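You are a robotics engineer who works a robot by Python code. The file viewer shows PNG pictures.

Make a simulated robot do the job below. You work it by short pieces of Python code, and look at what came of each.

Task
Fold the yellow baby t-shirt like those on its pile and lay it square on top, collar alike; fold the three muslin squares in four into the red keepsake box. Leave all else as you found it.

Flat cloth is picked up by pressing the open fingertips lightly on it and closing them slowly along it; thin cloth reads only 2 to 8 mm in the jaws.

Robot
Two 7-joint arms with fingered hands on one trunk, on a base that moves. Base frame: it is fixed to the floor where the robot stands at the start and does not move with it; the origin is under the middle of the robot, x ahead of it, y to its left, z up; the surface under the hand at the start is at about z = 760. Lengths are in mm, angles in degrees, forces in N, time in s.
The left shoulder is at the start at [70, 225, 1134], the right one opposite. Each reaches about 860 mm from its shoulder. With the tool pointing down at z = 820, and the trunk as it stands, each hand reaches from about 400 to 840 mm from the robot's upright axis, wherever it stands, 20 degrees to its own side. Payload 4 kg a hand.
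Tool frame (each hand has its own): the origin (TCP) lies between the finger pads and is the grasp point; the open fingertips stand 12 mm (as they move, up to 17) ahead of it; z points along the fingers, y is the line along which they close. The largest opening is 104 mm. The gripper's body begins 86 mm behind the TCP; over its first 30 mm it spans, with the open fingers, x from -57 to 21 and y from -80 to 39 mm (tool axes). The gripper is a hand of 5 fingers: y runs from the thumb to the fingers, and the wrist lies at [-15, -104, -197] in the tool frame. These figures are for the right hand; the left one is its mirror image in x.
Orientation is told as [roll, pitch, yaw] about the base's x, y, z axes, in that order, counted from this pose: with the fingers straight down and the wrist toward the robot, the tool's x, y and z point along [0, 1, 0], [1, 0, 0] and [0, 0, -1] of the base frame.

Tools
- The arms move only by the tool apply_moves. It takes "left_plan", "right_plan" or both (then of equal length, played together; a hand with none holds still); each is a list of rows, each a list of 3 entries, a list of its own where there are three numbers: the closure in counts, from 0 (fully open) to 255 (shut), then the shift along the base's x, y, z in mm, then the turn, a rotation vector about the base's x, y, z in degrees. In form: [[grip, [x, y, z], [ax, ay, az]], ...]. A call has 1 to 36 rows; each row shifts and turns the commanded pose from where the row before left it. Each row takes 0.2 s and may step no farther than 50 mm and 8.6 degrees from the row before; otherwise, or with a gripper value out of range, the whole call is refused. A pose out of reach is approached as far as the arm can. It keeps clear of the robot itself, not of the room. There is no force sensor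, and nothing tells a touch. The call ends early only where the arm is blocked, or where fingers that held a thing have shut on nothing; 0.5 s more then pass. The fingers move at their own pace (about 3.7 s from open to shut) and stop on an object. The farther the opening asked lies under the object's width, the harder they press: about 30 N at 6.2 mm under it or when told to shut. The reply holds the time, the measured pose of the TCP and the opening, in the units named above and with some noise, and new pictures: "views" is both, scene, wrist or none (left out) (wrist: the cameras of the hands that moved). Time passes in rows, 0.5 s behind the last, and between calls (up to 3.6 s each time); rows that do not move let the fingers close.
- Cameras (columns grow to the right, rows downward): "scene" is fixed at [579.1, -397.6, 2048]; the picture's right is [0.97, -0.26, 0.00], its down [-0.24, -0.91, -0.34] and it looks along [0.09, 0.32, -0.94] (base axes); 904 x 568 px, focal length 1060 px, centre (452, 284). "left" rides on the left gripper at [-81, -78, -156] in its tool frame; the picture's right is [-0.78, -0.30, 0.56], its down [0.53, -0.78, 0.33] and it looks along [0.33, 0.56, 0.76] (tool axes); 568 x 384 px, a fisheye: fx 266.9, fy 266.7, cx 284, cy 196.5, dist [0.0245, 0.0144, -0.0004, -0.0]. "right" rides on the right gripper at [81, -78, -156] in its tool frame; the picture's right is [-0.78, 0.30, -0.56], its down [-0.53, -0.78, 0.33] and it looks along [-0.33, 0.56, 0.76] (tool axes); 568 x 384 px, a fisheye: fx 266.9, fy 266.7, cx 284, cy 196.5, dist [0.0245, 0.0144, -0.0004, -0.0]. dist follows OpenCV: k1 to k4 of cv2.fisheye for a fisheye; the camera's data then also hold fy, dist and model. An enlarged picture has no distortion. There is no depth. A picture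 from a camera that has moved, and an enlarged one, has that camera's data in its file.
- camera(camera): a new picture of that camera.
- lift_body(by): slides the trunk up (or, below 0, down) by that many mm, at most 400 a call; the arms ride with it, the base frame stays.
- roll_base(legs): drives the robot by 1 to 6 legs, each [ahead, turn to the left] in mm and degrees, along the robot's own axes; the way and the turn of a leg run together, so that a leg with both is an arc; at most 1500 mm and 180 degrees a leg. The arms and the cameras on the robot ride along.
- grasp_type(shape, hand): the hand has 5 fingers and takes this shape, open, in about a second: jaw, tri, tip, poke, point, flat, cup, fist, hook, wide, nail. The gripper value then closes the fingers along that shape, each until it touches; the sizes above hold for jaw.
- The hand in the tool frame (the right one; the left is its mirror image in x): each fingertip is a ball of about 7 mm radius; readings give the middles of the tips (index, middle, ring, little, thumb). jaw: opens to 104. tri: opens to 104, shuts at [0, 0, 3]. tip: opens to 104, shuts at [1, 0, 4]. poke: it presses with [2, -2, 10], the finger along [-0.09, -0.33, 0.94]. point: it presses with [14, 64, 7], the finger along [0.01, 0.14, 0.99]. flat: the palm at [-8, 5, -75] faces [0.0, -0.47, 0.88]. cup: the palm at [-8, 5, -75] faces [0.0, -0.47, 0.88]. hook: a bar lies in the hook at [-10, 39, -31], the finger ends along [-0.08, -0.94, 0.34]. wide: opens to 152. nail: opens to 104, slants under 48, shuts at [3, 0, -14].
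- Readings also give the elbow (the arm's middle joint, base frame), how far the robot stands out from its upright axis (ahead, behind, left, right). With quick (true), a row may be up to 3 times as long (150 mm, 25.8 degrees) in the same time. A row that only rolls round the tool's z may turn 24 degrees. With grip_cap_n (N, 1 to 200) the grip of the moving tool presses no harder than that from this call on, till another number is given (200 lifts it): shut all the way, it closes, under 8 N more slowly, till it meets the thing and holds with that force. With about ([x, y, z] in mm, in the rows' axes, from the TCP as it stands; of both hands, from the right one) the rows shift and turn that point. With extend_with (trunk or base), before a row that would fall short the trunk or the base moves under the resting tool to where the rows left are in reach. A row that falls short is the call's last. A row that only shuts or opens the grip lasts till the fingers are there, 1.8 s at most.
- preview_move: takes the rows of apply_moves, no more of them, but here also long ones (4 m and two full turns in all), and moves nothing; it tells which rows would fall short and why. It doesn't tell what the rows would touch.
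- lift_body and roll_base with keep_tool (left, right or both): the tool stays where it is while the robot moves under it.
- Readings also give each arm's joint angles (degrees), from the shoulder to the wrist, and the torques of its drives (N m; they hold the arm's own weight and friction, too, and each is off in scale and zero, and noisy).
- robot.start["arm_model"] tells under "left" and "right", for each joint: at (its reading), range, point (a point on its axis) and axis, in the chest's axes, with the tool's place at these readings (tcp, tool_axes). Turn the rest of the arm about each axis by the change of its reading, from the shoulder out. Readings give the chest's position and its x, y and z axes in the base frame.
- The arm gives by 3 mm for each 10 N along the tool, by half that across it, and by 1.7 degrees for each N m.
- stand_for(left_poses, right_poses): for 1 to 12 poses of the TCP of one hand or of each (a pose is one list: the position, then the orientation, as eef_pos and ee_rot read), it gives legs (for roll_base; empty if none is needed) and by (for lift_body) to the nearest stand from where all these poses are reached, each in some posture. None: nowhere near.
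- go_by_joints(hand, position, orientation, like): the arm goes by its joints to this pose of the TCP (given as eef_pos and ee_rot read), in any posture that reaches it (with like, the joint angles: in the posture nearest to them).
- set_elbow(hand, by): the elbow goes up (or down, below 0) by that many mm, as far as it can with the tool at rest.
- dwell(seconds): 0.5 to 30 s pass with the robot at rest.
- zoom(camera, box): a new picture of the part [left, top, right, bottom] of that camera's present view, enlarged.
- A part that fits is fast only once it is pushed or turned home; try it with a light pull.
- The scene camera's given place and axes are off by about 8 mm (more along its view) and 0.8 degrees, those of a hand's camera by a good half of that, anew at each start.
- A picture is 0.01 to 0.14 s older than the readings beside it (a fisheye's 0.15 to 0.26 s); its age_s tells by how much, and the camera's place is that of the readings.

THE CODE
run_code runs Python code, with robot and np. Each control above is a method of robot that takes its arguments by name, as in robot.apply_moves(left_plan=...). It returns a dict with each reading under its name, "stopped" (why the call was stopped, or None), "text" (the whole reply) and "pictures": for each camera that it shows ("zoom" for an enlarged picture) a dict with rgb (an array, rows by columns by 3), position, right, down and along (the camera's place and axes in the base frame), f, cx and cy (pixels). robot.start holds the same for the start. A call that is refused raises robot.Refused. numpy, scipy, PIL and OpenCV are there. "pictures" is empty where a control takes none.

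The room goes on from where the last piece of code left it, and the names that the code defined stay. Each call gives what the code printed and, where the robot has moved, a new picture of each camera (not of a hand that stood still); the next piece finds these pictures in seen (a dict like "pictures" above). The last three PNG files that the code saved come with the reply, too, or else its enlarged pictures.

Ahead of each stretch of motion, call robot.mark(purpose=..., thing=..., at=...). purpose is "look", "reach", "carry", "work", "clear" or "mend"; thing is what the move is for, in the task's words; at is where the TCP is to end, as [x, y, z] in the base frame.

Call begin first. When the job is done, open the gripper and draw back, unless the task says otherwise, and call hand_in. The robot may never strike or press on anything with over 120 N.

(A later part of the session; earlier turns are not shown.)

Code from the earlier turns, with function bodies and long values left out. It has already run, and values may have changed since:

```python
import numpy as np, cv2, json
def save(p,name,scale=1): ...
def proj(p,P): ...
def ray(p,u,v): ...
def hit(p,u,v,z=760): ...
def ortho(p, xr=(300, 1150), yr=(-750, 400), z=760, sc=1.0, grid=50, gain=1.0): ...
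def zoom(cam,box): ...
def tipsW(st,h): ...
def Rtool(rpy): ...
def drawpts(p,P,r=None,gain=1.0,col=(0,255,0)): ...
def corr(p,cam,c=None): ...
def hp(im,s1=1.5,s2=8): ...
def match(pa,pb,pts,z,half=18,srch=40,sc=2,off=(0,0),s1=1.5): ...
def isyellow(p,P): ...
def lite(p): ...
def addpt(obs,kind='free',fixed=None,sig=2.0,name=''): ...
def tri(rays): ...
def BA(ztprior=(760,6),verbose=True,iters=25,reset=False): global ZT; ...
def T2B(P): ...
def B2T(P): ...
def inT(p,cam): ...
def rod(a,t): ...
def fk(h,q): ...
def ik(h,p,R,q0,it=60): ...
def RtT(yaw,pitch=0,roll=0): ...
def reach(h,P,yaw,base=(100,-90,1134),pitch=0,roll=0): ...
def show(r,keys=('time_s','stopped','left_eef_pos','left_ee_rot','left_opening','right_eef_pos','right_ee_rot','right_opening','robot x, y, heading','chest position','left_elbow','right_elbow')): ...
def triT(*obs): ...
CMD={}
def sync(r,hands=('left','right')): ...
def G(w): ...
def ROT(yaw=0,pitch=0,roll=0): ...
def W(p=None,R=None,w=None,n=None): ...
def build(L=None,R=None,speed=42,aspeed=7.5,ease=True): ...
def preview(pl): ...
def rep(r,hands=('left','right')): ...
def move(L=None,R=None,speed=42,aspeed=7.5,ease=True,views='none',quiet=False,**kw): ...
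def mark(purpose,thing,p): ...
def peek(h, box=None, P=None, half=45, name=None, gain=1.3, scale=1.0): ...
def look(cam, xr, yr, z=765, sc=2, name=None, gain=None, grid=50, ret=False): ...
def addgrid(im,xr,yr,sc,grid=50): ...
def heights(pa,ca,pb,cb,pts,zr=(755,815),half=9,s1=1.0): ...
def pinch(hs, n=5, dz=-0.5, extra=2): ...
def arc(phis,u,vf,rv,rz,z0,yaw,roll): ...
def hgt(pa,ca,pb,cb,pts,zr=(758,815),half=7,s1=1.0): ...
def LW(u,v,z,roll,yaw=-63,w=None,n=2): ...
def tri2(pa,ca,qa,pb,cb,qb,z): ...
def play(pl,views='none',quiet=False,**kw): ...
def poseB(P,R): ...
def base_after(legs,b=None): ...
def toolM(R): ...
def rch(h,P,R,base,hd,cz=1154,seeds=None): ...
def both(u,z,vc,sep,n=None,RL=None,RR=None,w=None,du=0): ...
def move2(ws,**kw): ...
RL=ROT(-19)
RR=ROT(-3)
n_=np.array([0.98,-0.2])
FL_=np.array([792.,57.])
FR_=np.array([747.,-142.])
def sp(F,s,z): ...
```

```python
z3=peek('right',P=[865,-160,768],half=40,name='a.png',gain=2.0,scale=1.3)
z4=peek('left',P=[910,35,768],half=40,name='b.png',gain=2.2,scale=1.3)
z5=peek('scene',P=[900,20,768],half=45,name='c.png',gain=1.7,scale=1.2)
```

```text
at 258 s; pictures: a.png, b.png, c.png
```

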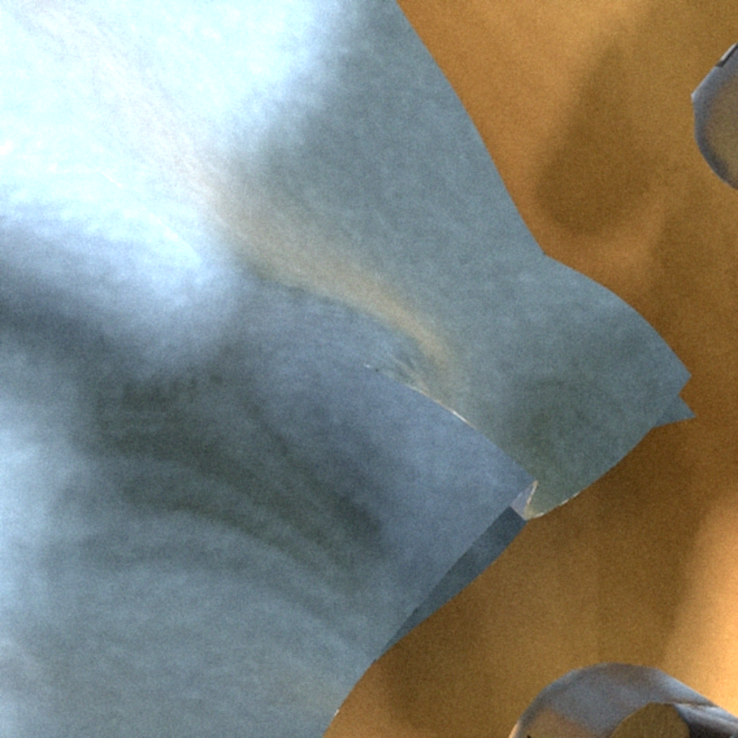

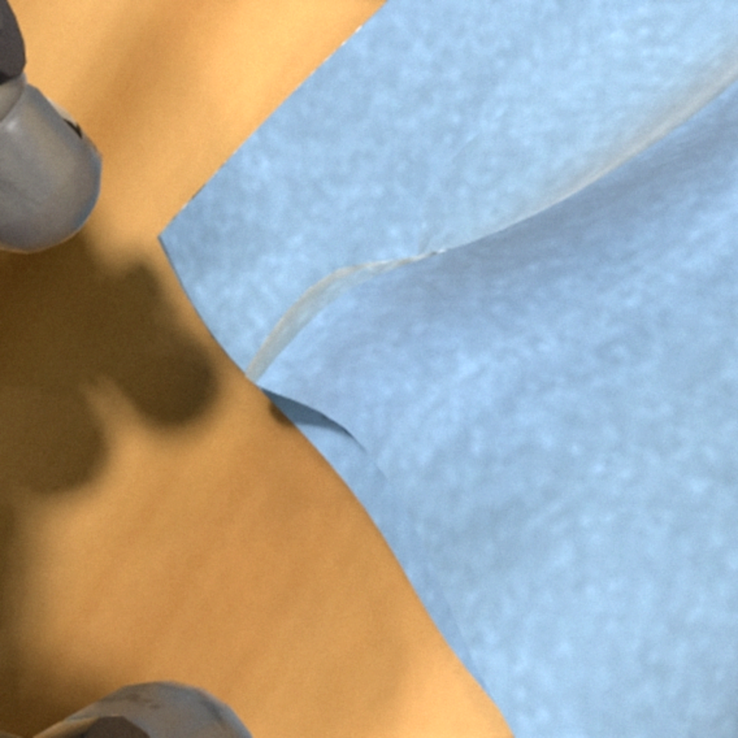

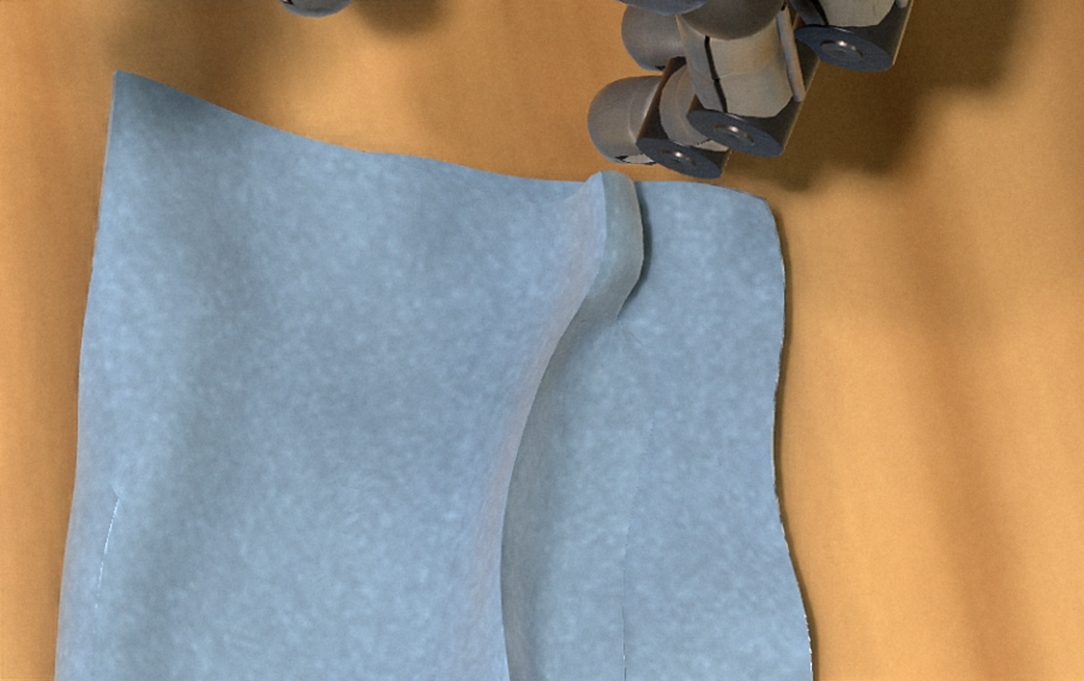

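```python
mark('mend','blue muslin square: uncurl the top left corner',[913,30,775])
pl=build(L=[W([912,32,815],ROT(-13),w=20,n=6),W([912,30,774.3],n=3)],R=[W([912,-85,815],ROT(70,3),w=10,n=6),W([914,-68,772.3],n=3)],aspeed=8.2)
preview(pl); r=play(pl)
r=move(L=[W(w=0,n=1)])
z4=peek('left',P=[912,30,772],half=45,name='a.png',gain=2.2,scale=1.3)
z3=peek('right',P=[912,30,772],half=40,name='b.png',gain=2.0,scale=1.3)
```

```text
every row is in reach
left fingertips at the last pose, as now bent (base frame): [[934.0, -91.0, 772.0], [940.0, -75.0, 772.0], [946.0, -59.0, 776.0], [952.0, -46.0, 788.0], [884.0, -67.0, 773.0]]
right fingertips at the last pose, as now bent (base frame): [[907.0, -146.0, 767.0], [922.0, -154.0, 767.0], [938.0, -161.0, 771.0], [951.0, -165.0, 783.0], [888.0, -198.0, 771.0]]
t 260.8 left [913.   29.5 775.5] err [ 1.  -0.5  1.2] [ 0.1  0.2 -0.2] open 18.9 elbowT [ 645.  319. 1038.] chestz 1154.1
    q [69.6, 5.3, -93.0, 70.7, 40.7, -56.0, 58.7] tq [17.55, -2.16, 5.65, 1.42, -0.43, 0.45, 0.17] 
    tips [[-6.0, 16.8, 4.8], [10.9, 17.0, 4.2], [27.5, 18.3, 0.2], [42.9, 19.6, -12.2], [-0.1, -17.2, 2.8]]
t 260.8 right [914.7 -67.6 773. ] err [0.7 0.4 0.7] [-0.2  0.1 -0. ] open 10.3 elbowT [ 673. -354. 1069.] chestz 1154.1
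    q [70.7, 42.8, -91.1, 77.5, 99.0, -43.8, -36.2] tq [16.39, 1.54, 8.78, -0.09, 0.33, 0.47, -0.2] 
    tips [[5.8, 11.6, 4.4], [-11.0, 12.0, 5.0], [-27.4, 12.9, -0.4], [-42.0, 14.8, -11.0], [0.1, -13.5, 2.9]]
t 262.5 left [913.   29.5 775.9] err [ 1.  -0.5  1.6] [ 0.1  0.2 -0.2] open 0.0 elbowT [ 645.  319. 1038.] chestz 1154.1
    q [69.7, 5.3, -93.0, 70.7, 40.7, -56.0, 58.8] tq [17.86, -2.0, 5.77, 1.57, -0.33, 0.42, 0.1] 
    tips [[-6.7, 3.8, 3.3], [10.0, 3.8, 5.4], [28.6, 0.4, 0.5], [42.1, 0.0, -12.0], [1.4, -5.6, 3.3]]
at 263 s; pictures: scene, right, left, a.png, b.png
```

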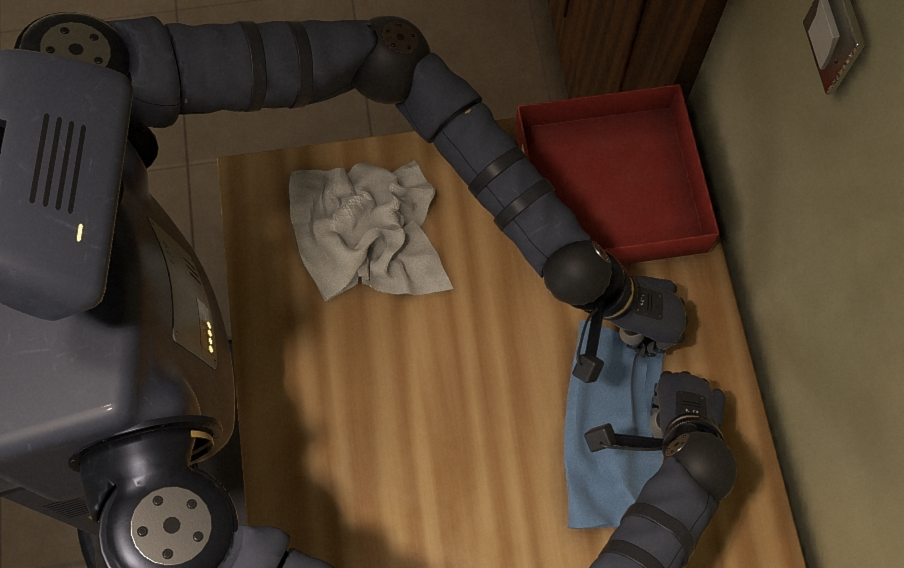

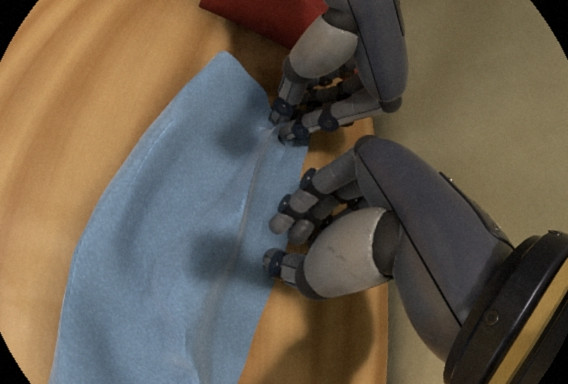

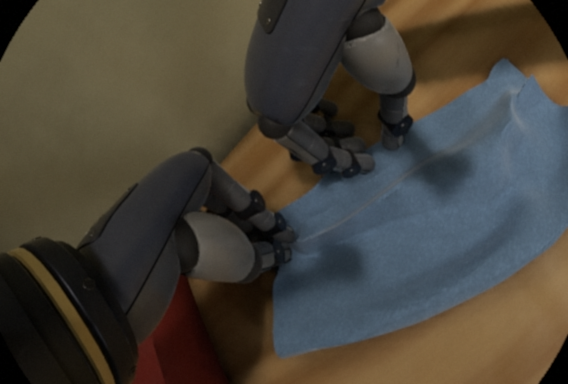

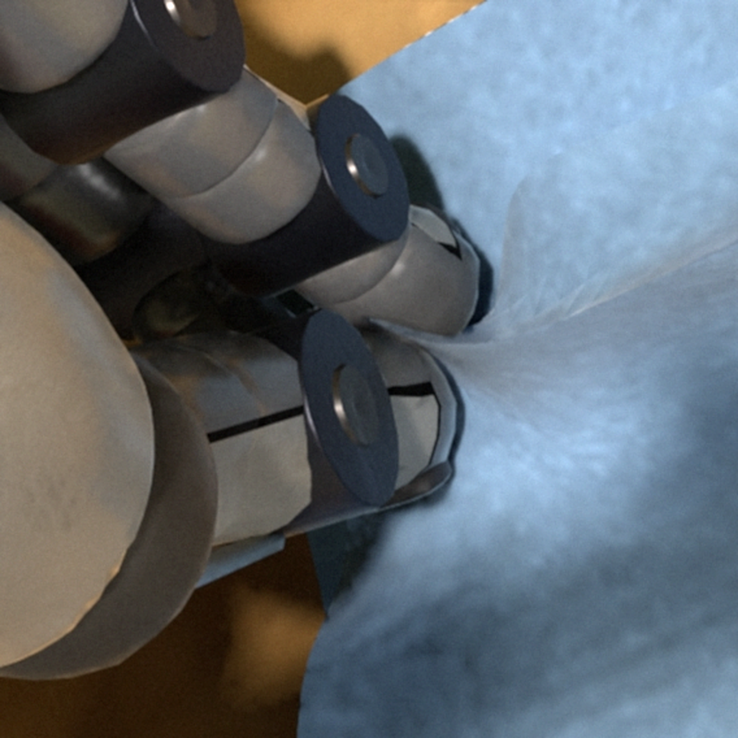

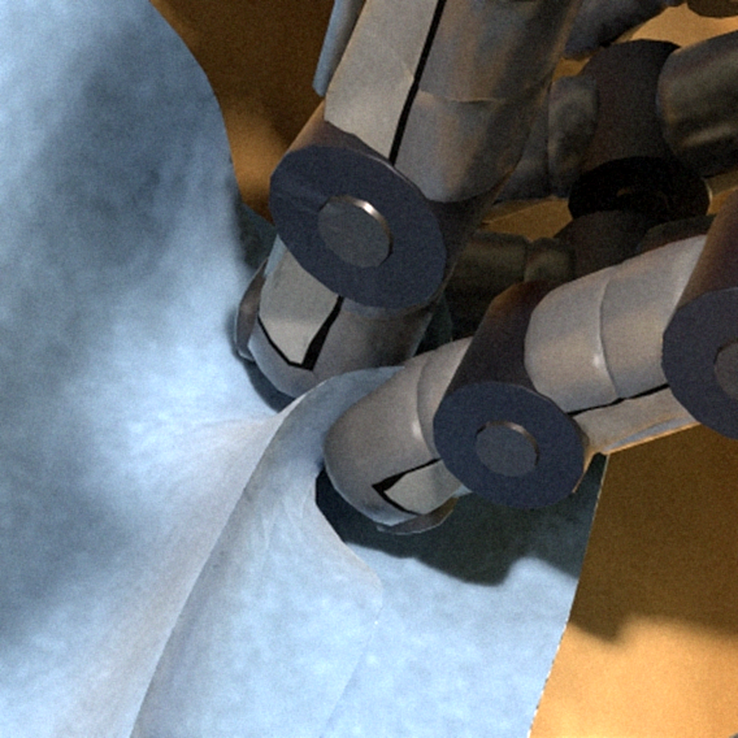

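```python
r=move(L=[W([918,29,786],n=2),W([942,25,787],n=3),W([938,26,779],n=2)])
z3=peek('right',P=[925,25,772],half=60,name='c.png',gain=1.8,scale=1.2)
r=move(L=[W(w=20,n=1)],quiet=True)
mark('reach','blue muslin square: the middle of the halved strip',[868,-52,773])
pl=build(L=[W([938,27,805],w=24,n=2),W([895,15,850],-55,w=40,n=4),W([875,-20,850],-100,n=4),W(n=1)],R=[W([914,-72,800],n=2),W([860,-190,860],50,w=40,n=4),W([800,-270,870],30,n=4),W(n=1)],aspeed=8.2)
preview(pl); r=play(pl)
zs=look('scene',(720,1000),(-230,120),z=763,sc=2.6,name='a.png',grid=25)
zr=look('right',(720,1000),(-230,120),z=763,sc=2.6,name='b.png',grid=25,gain=1.4)
```

```text
t 264.4 left [939.4  26.4 780.5] err [1.4 0.4 1.5] [ 0.1 -0.2  0.3] open 0.0 elbowT [ 650.  300. 1044.] chestz 1153.9
    q [70.8, 2.0, -92.7, 62.9, 43.8, -53.3, 55.0] tq [18.02, -2.6, 5.28, 1.33, -0.29, 0.55, 0.09] 
    tips [[-6.7, 3.8, 3.3], [9.1, 2.8, 5.2], [28.6, 0.4, 0.5], [42.1, 0.0, -12.0], [1.4, -5.6, 3.3]]
every row is in reach
left fingertips at the last pose, as now bent (base frame): [[857.0, -136.0, 847.0], [874.0, -141.0, 847.0], [889.0, -146.0, 850.0], [904.0, -153.0, 863.0], [873.0, -104.0, 848.0]]
right fingertips at the last pose, as now bent (base frame): [[772.0, -350.0, 866.0], [779.0, -366.0, 866.0], [787.0, -381.0, 870.0], [794.0, -393.0, 882.0], [752.0, -366.0, 867.0]]
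t 268.8 left [876.  -20.9 851.7] err [ 1.  -0.9  1.7] [0.  0.  0.1] open 39.9 elbowT [ 661.  265. 1074.] chestz 1154.3
    q [75.4, -4.3, -81.4, 44.9, 106.6, -69.2, -67.0] tq [18.78, -1.98, 4.84, 1.86, 0.59, 0.3, 0.19] 
    tips [[-6.5, 26.4, 3.8], [11.4, 27.0, 3.8], [26.3, 26.8, 0.9], [42.5, 28.6, -11.7], [0.2, -28.4, 3.4]]
t 268.8 right [ 800.5 -270.   869.2] err [ 0.5 -0.  -0.8] [0.2 0.  0.1] open 38.4 elbowT [ 471. -505. 1149.] chestz 1154.3
    q [75.2, 90.0, -92.2, 119.0, 73.9, -38.6, 12.7] tq [7.08, 2.92, 8.81, -0.24, 0.02, 0.57, -0.18] 
    tips [[5.5, 26.5, 3.7], [-11.5, 27.4, 4.0], [-28.0, 28.0, 0.7], [-41.7, 29.5, -11.9], [-0.1, -27.8, 3.0]]
at 269 s; pictures: scene, right, left, c.png, a.png, b.png
```

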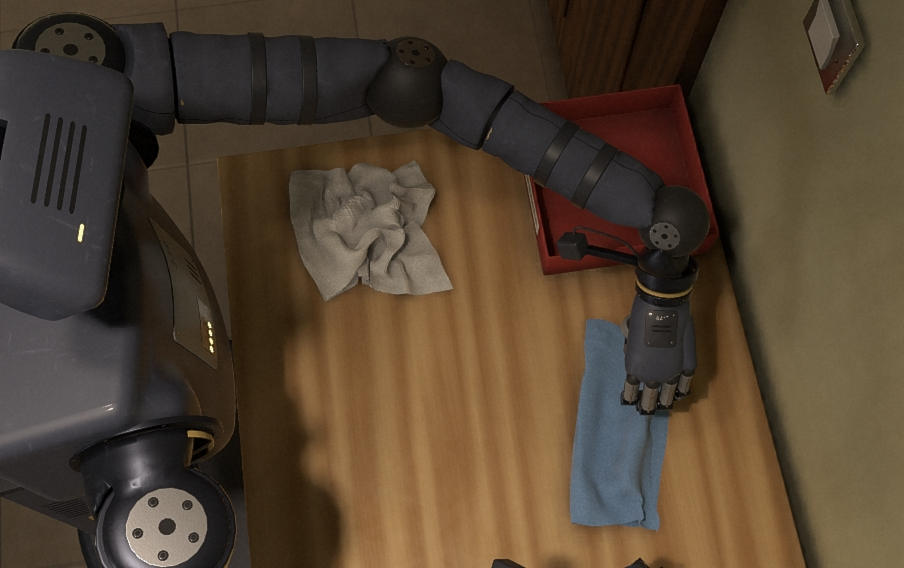

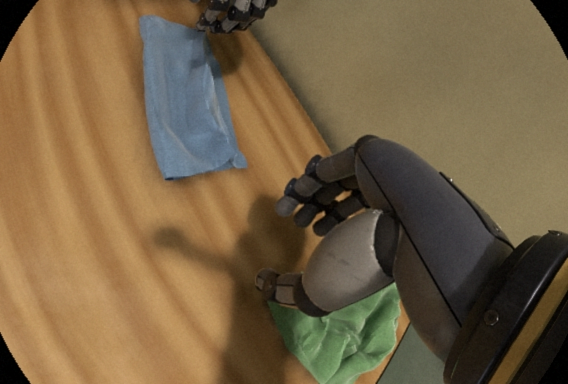

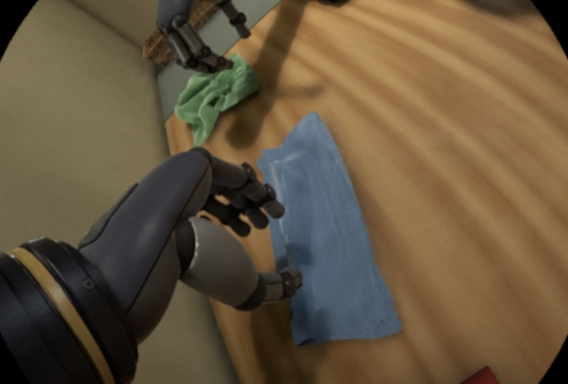

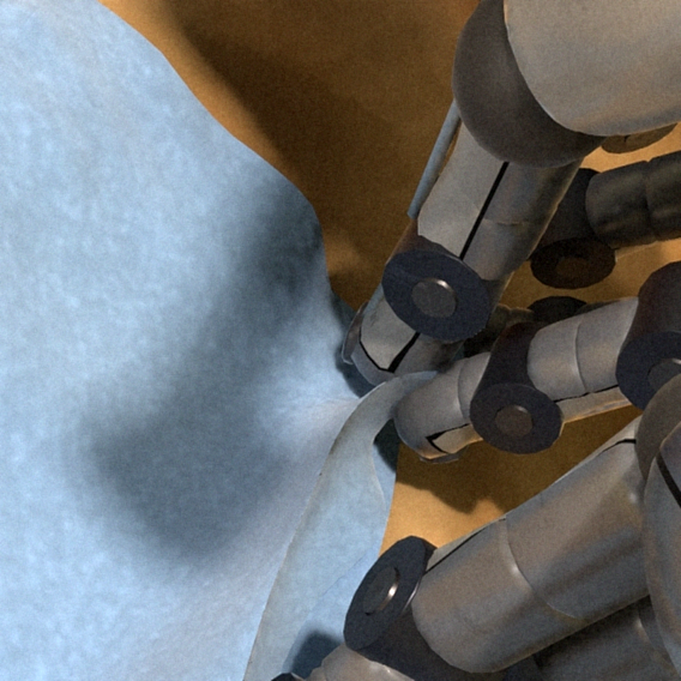

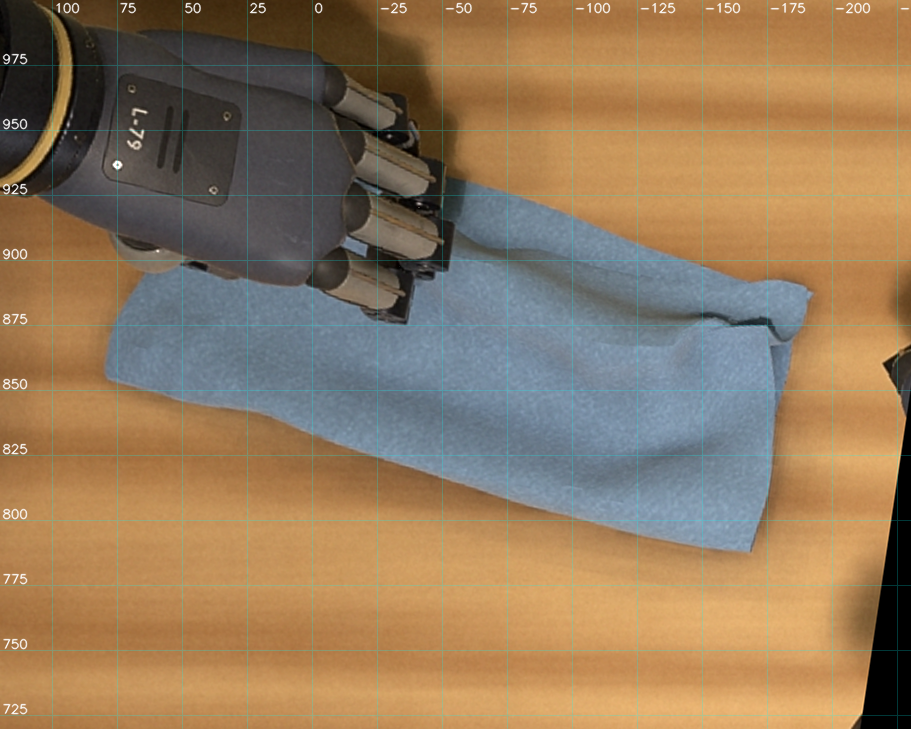

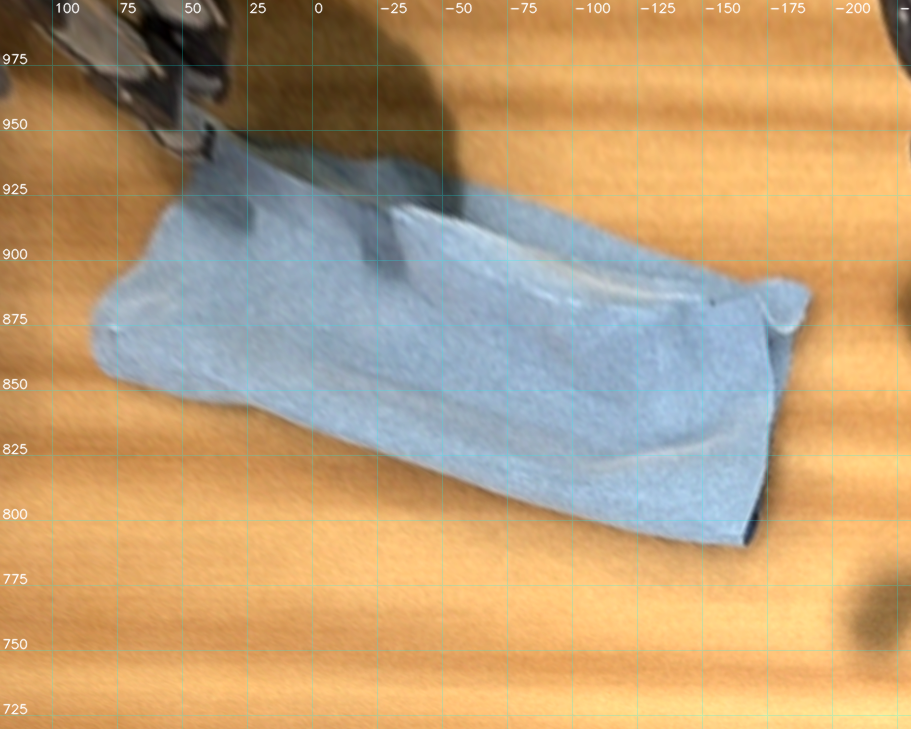

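```python
CMD['left']['p']=CMD['left']['p']+[1.0,-0.3,1.4]
RL=ROT(-104,-0.6)
pl=build(L=[W([866,-52,805],RL,w=44,n=3),W([865,-58,770.8],RL,n=3)])
r=play(pl)
z3=peek('right',P=[865,-58,765],half=40,name='a.png',gain=1.8,scale=1.2)
r=pinch({'left':0},n=8,dz=0)
z3=peek('right',P=[865,-58,765],half=40,name='b.png',gain=1.8,scale=1.2)
z4=peek('left',P=[865,-58,765],half=80,name='c.png',gain=1.9,scale=1.3)
```

```text
t 270.5 left [865.2 -58.5 772.7] err [ 0.2 -0.5  1.9] [-0.1 -0.3  0.1] open 43.8 elbowT [ 643.  191. 1043.] chestz 1154.4
    q [68.3, -17.0, -80.0, 23.7, 104.8, -68.2, -82.5] tq [16.28, -3.05, 2.13, 2.4, 0.38, 0.25, 0.09] 
    tips [[-6.0, 28.5, 4.3], [11.7, 28.1, 4.1], [26.8, 28.6, 0.9], [42.8, 30.9, -12.0], [0.4, -30.7, 2.8]]
t 274.2 left [865.3 -59.3 773.5] err [ 0.3 -1.3  2.7] [-0.1 -0.3  0.1] open 0.0 elbowT [ 643.  191. 1044.] chestz 1154.3
    q [68.4, -17.0, -80.0, 23.7, 104.9, -68.2, -82.4] tq [15.43, -3.0, 1.9, 1.56, 0.13, 0.07, 0.07] 
    tips [[-7.1, 3.1, 3.5], [10.6, 2.8, 3.8], [28.3, -0.2, 0.9], [43.5, 1.4, -12.1], [0.1, -10.0, 3.8]]
at 274 s; pictures: scene, left, a.png, b.png, c.png
```

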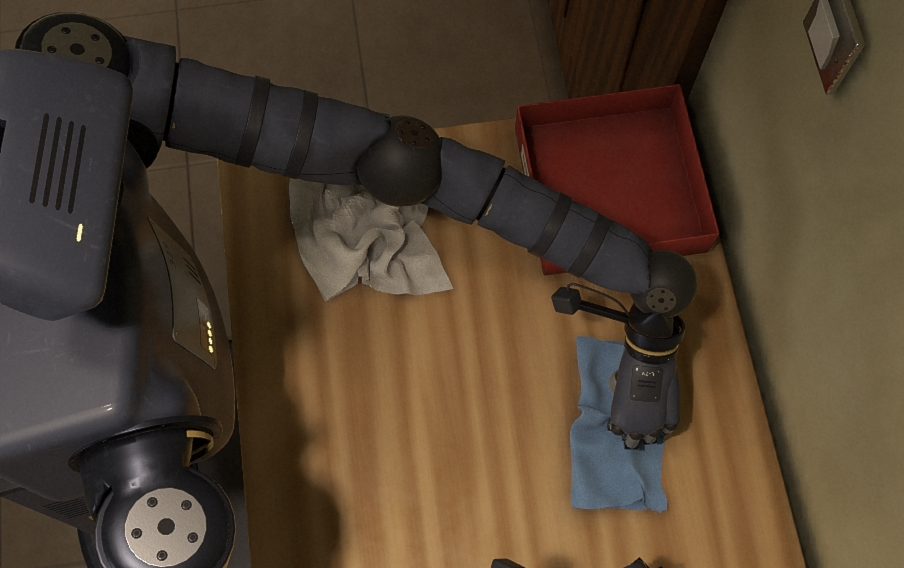

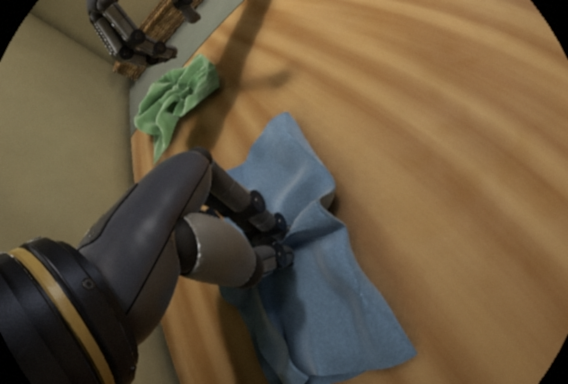

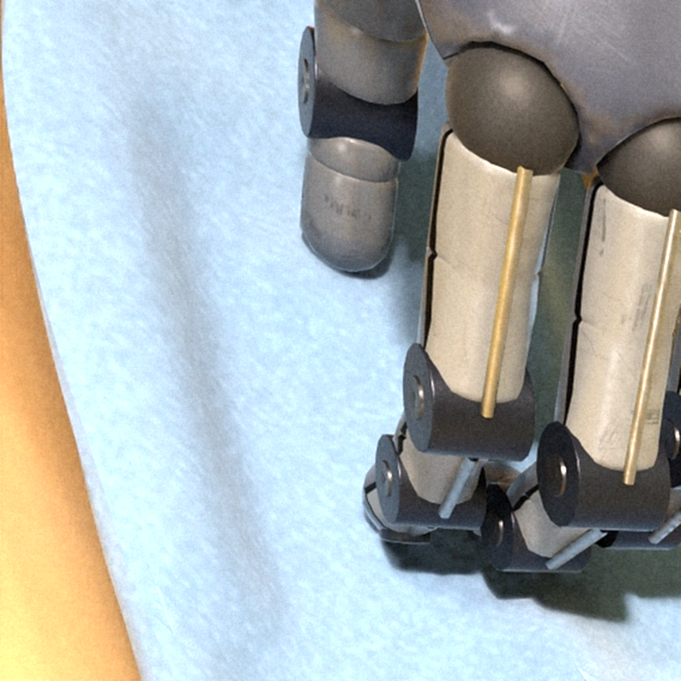

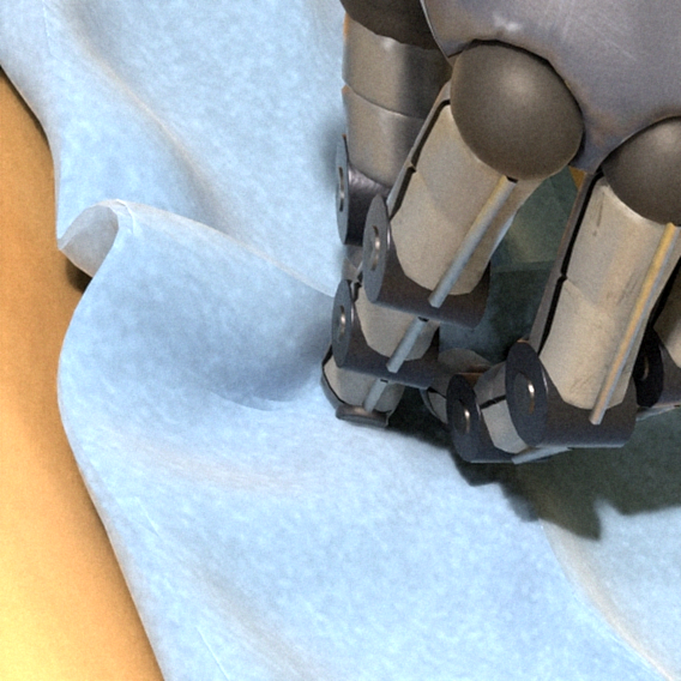

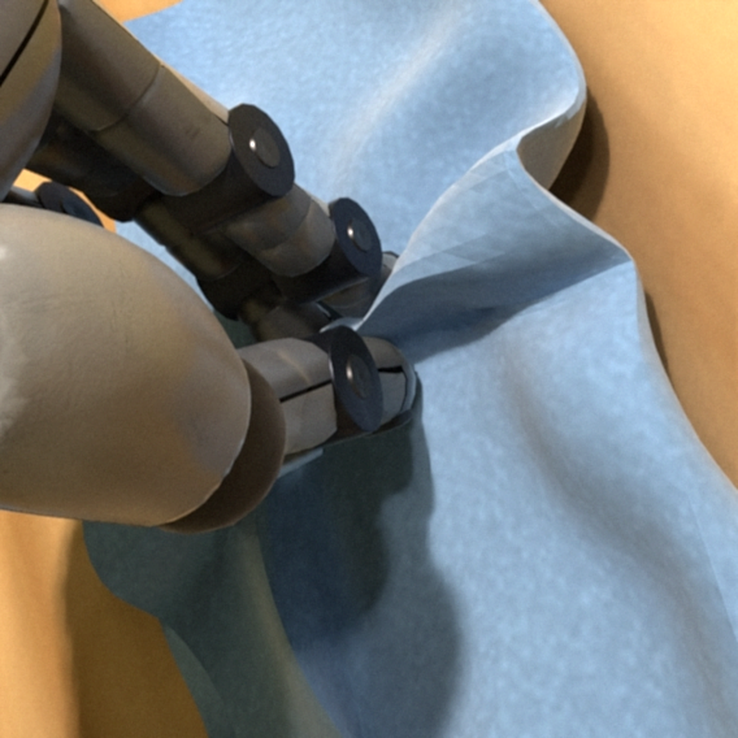

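```python
mark('carry','blue muslin square: hang it in four and take it to the keepsake box',[905,60,905])
r=move(L=[W([866,-56,800],n=2),W([875,-30,870],ROT(-97),n=3),W([890,10,900],ROT(-90),n=2),W(n=2)])
z3=peek('right',P=[885,10,845],half=60,name='a.png',gain=1.6,scale=1.3)
z4=peek('left',P=[885,10,860],half=110,name='b.png',gain=1.7,scale=1.3)
z5=peek('scene',P=[885,10,850],half=80,name='c.png',gain=1.6,scale=1.1)
```

```text
t 276.1 left [890.3  10.4 900.1] err [0.3 0.4 0.1] [ 0.1 -0.2  0. ] open 0.0 elbowT [ 663.  311. 1101.] chestz 1154.6
    q [80.2, 3.5, -82.2, 55.1, 106.5, -66.0, -53.4] tq [19.27, -1.45, 5.71, 0.95, 0.57, 0.41, 0.08] 
    tips [[-7.1, 3.1, 3.5], [10.8, 2.8, 5.1], [28.2, 0.3, 1.4], [43.5, 1.4, -12.1], [0.1, -10.0, 3.8]]
at 277 s; pictures: scene, left, a.png, b.png, c.png
```

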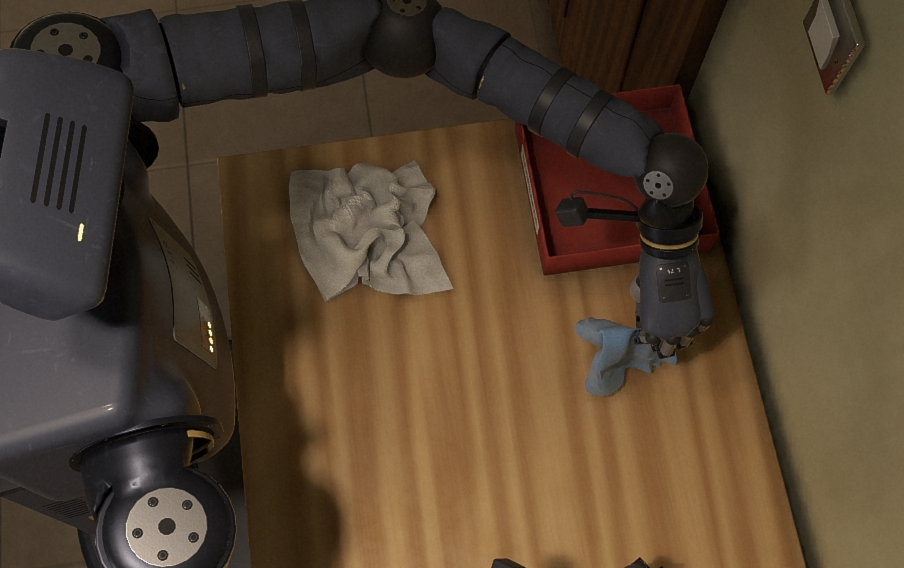

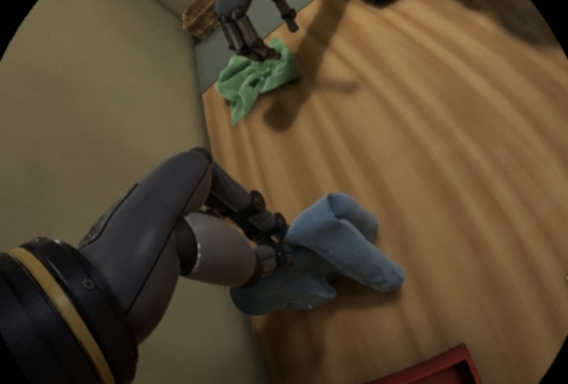

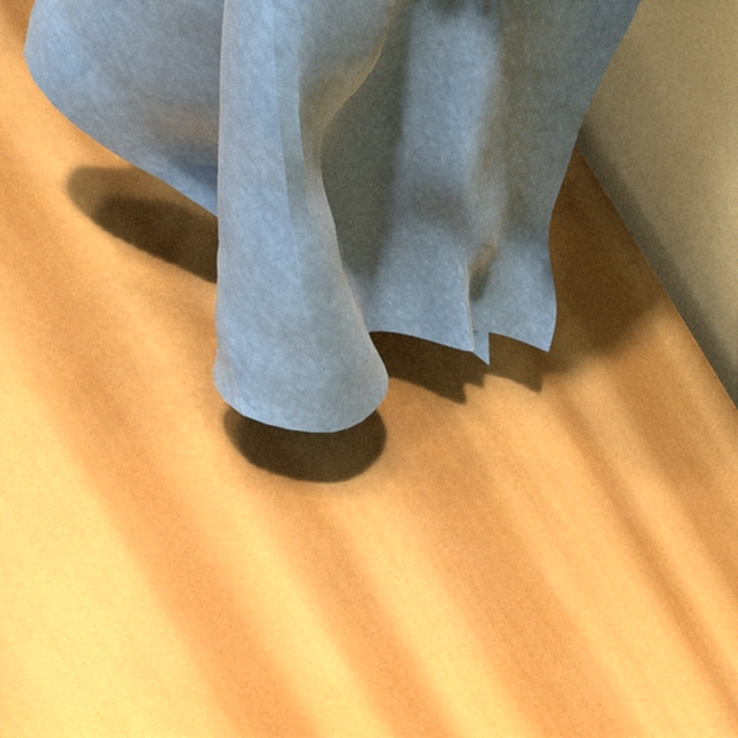

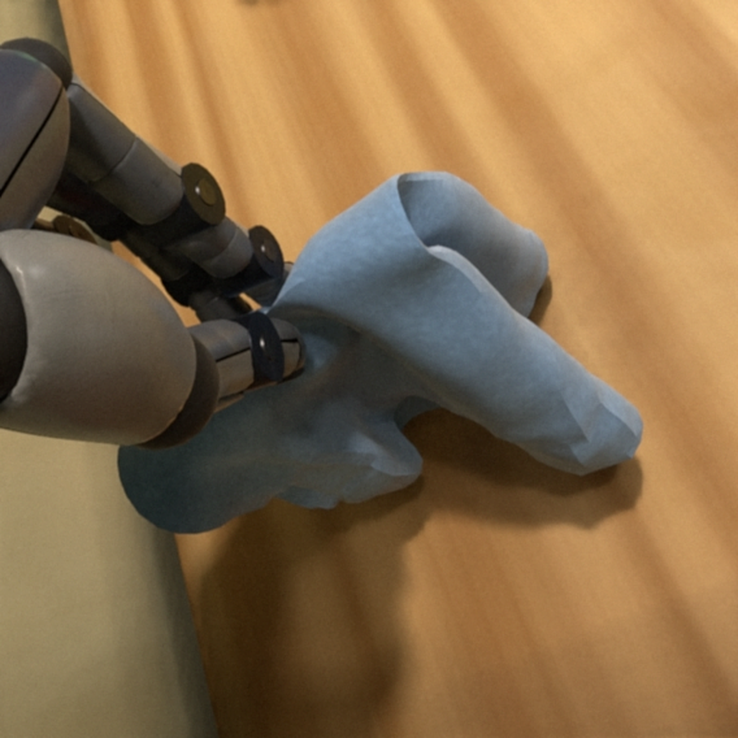

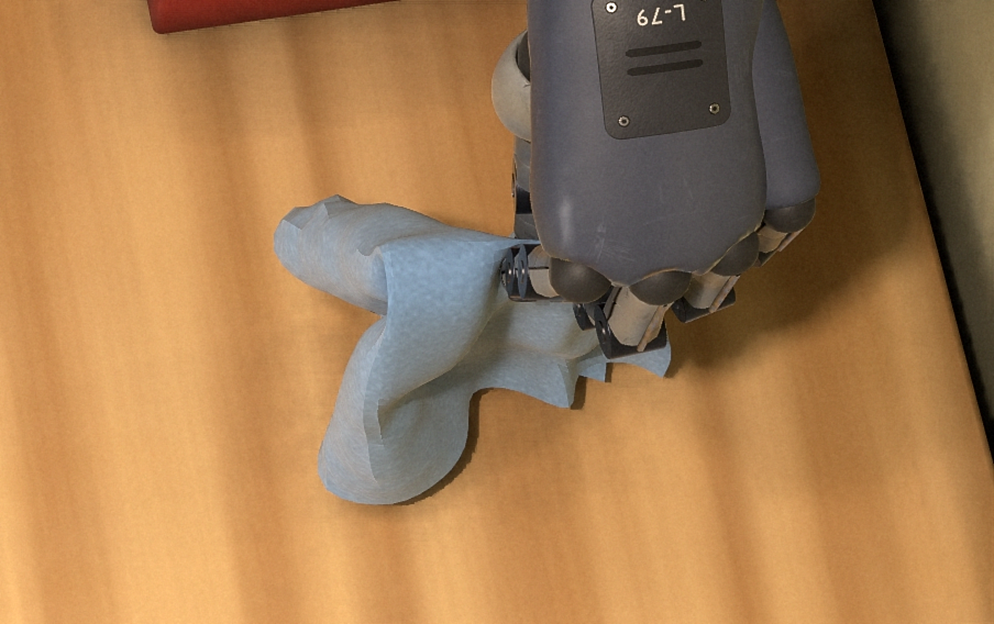

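```python
mark('carry','blue muslin square: lay it in the keepsake box',[905,295,785])
pl=build(L=[W([902,110,888],n=3),W([905,200,855],n=3),W([905,255,810],n=3),W([905,295,786],n=3),W(n=1)],
         R=[W([800,-200,880],30,n=3),W([800,-110,890],35,n=3),W([800,-40,900],40,n=3),W([800,10,905],45,n=3),W(n=1)])
pl=build(L=[W([902,110,888],n=3),W([905,200,855],n=3),W([905,255,810],n=3),W([905,295,786],n=3),W(n=1)])
preview(pl); r=play(pl)
zs=look('scene',(800,1040),(130,380),z=768,sc=3.5,name='a.png',grid=25)
z4=peek('left',P=[905,250,770],half=110,name='b.png',gain=1.7,scale=1.3)
```

```text
every row is in reach
left fingertips at the last pose, as now bent (base frame): [[926.0, 185.0, 782.0], [944.0, 184.0, 781.0], [961.0, 185.0, 785.0], [976.0, 182.0, 798.0], [935.0, 198.0, 782.0]]
t 279.8 left [905.2 294.6 786.8] err [ 0.2 -0.4  0.8] [ 0.  -0.3  0. ] open 0.0 elbowT [ 616.  414. 1052.] chestz 1154.8
    q [69.9, 22.7, -77.2, 37.8, 112.7, -76.6, -92.1] tq [18.69, 1.65, 3.79, 1.62, 0.42, 0.04, 0.18] 
    tips [[-7.1, 3.1, 3.5], [10.8, 2.8, 5.1], [28.2, 0.3, 1.4], [43.5, 1.4, -12.1], [0.1, -10.0, 3.8]]
at 280 s; pictures: scene, left, a.png, b.png
```

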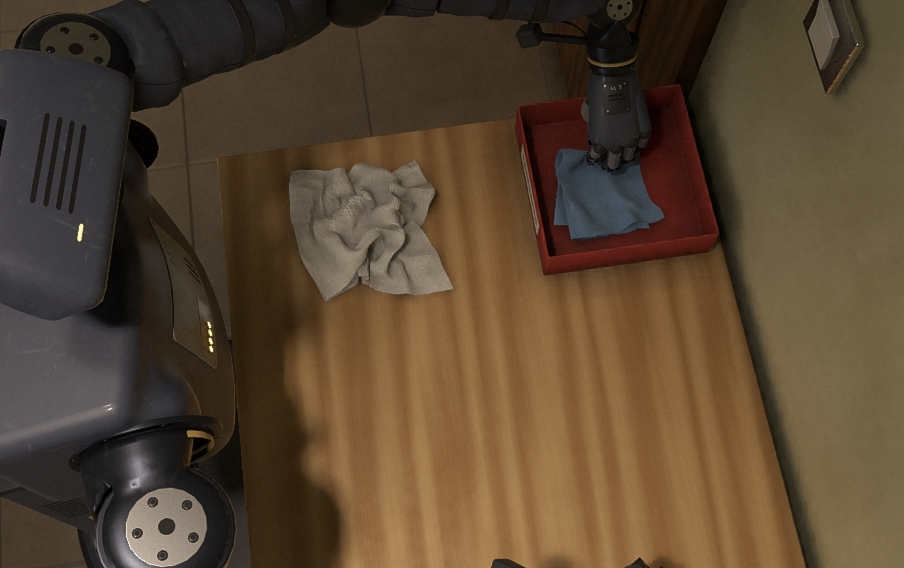

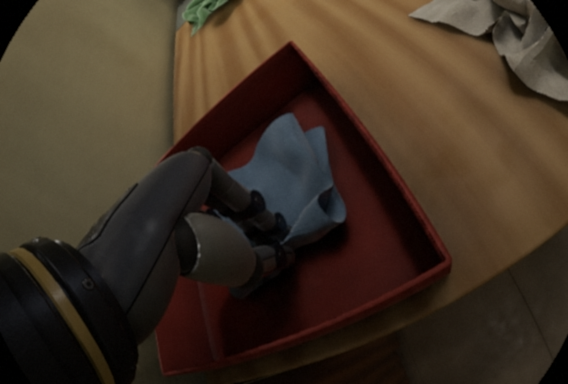

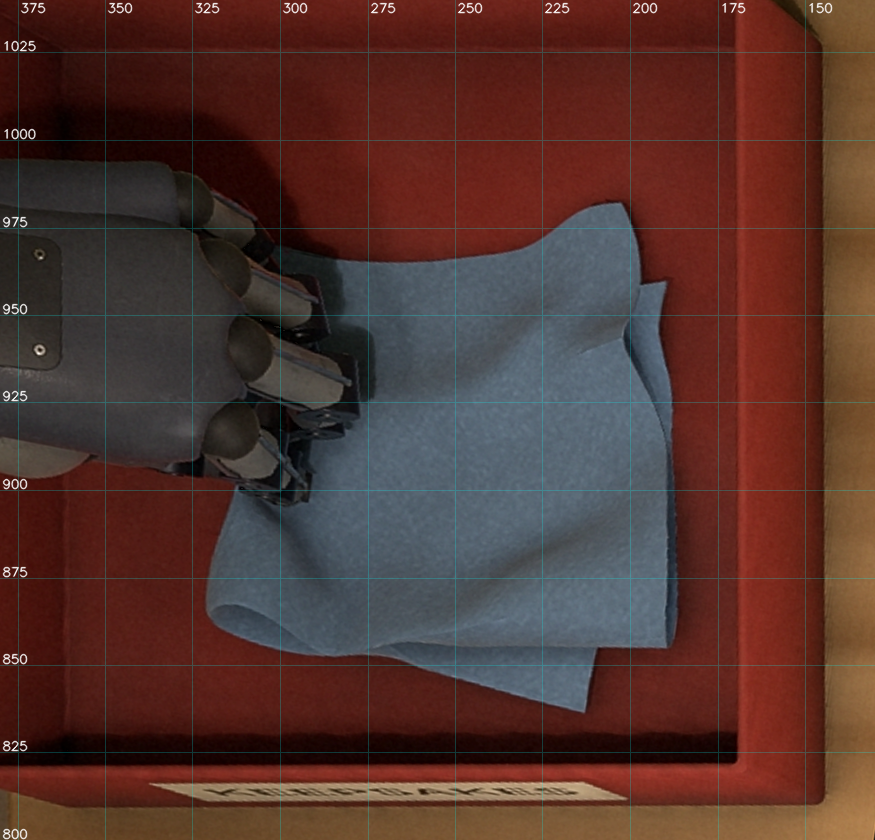

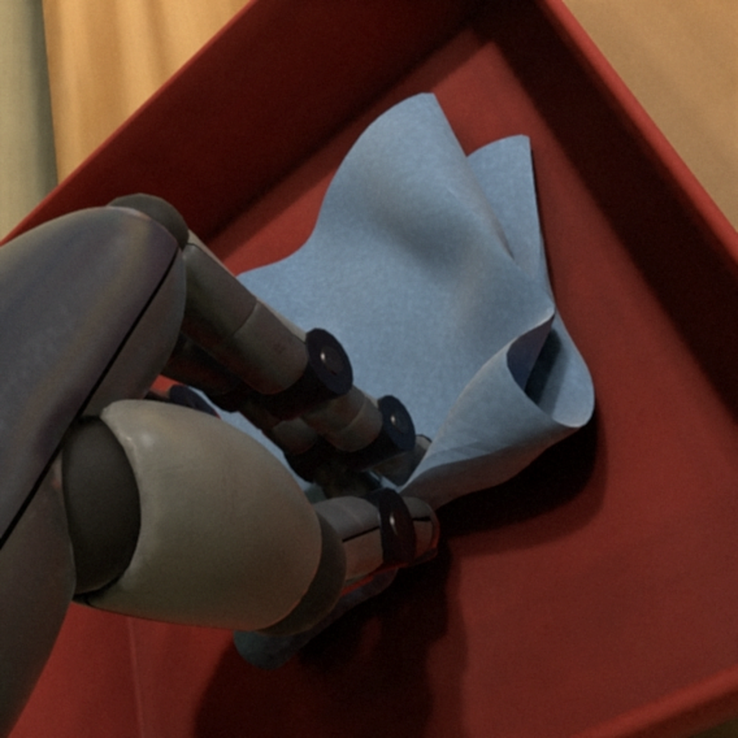

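```python
r=move(L=[W([905,297,780],n=1)],quiet=True)
mark('clear','blue muslin square in the keepsake box',[820,300,880])
r=move(L=[W(w=14,n=1)],quiet=True)
r=move(L=[W([905,303,790],w=14,n=1),W([905,312,806],n=2),W([895,312,860],n=2),W([800,312,885],-55,w=26,n=4),W(n=1)])
zs=look('scene',(800,1040),(130,380),z=768,sc=3.5,name='a.png',grid=25)
z4=peek('left',P=[905,250,770],half=80,name='b.png',gain=1.7,scale=1.3)
```

```text
t 284.2 left [799.9 312.  884.9] err [-0.1  0.  -0.1] [0.2 0.1 0.1] open 26.5 elbowT [ 482.  559. 1101.] chestz 1153.8
    q [72.9, 58.4, -79.9, 100.2, 96.6, -53.4, -27.5] tq [13.68, 1.79, 6.96, 0.77, 0.38, 0.62, 0.08] 
    tips [[-6.6, 20.1, 4.0], [11.4, 19.9, 3.5], [26.9, 21.4, 0.5], [43.0, 21.6, -12.5], [-0.4, -19.9, 3.3]]
at 284 s; pictures: scene, left, a.png, b.png
```

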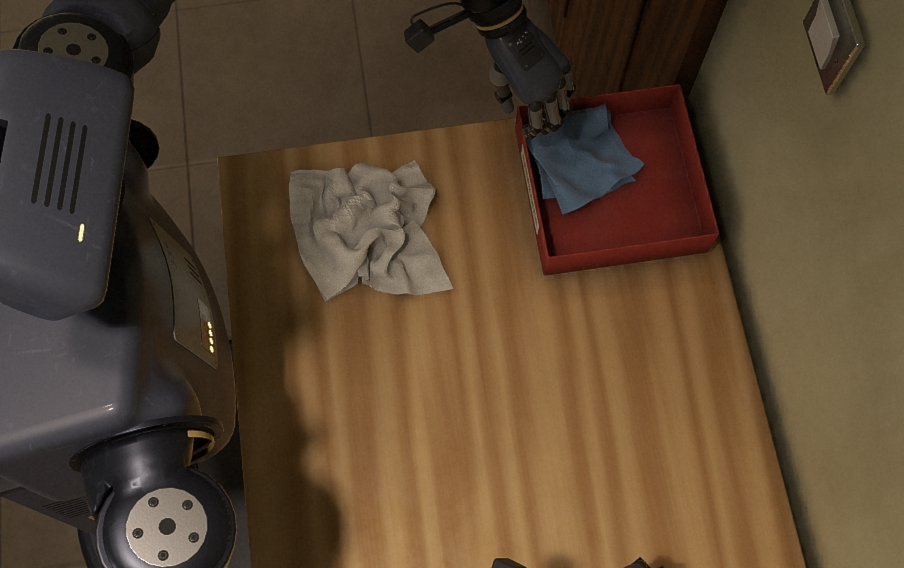

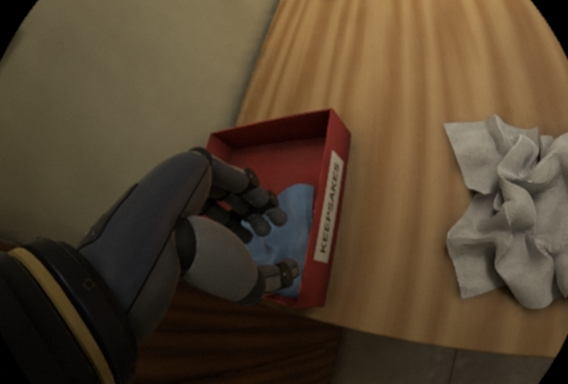

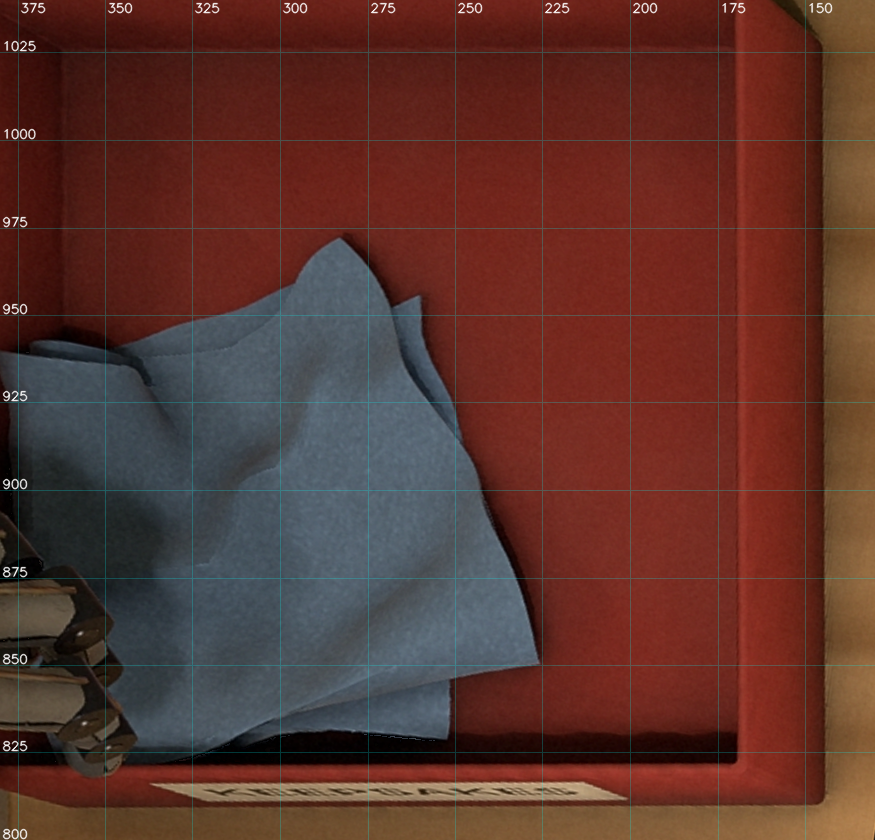

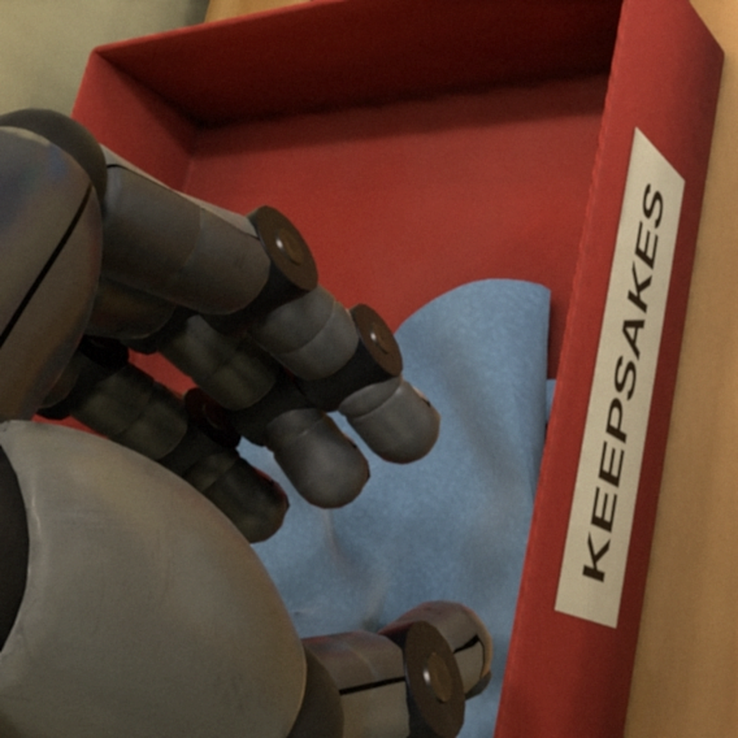

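```python
mark('mend','blue muslin square: slide it to the middle of the box',[918,250,777])
r=move(L=[W([875,298,850],ROT(-50,-0.6),w=36,n=3),W([885,295,810],n=2),W([885,295,777.5],n=3)])
r=move(L=[W([915,247,777.5],ROT(-67,-0.6),n=5),W([915,247,800],n=2),W([890,255,860],n=3),W([770,290,885],-30,w=20,n=4),W(n=1)])
zs=look('scene',(800,1040),(130,380),z=768,sc=3.5,name='a.png',grid=25)
z4=peek('left',P=[905,250,770],half=80,name='b.png',gain=1.7,scale=1.3)
```

```text
t 286.1 left [885.6 295.2 778.2] err [0.6 0.2 0.7] [ 0.2 -0.2  0.1] open 36.0 elbowT [ 548.  499. 1049.] chestz 1154.4
    q [65.5, 41.2, -82.0, 74.6, 95.3, -43.9, -35.2] tq [15.84, 2.09, 5.87, 1.75, 0.21, 0.58, 0.13] 
    tips [[-6.4, 24.9, 3.9], [10.6, 25.0, 3.6], [26.5, 25.6, 0.2], [43.3, 26.9, -12.3], [-0.6, -25.0, 2.6]]
t 289.6 left [770.1 290.3 884.5] err [ 0.1  0.3 -0.5] [-0.  -0.2  0.4] open 19.5 elbowT [ 461.  568. 1107.] chestz 1154.2
    q [73.2, 62.6, -83.8, 118.0, 65.4, -50.8, 22.8] tq [12.54, 1.58, 6.39, 0.85, -0.03, 0.61, 0.07] 
    tips [[-6.2, 17.1, 4.2], [10.8, 17.3, 3.3], [27.2, 18.3, -0.4], [42.9, 19.7, -12.0], [0.0, -17.5, 2.7]]
at 290 s; pictures: scene, left, a.png, b.png
```

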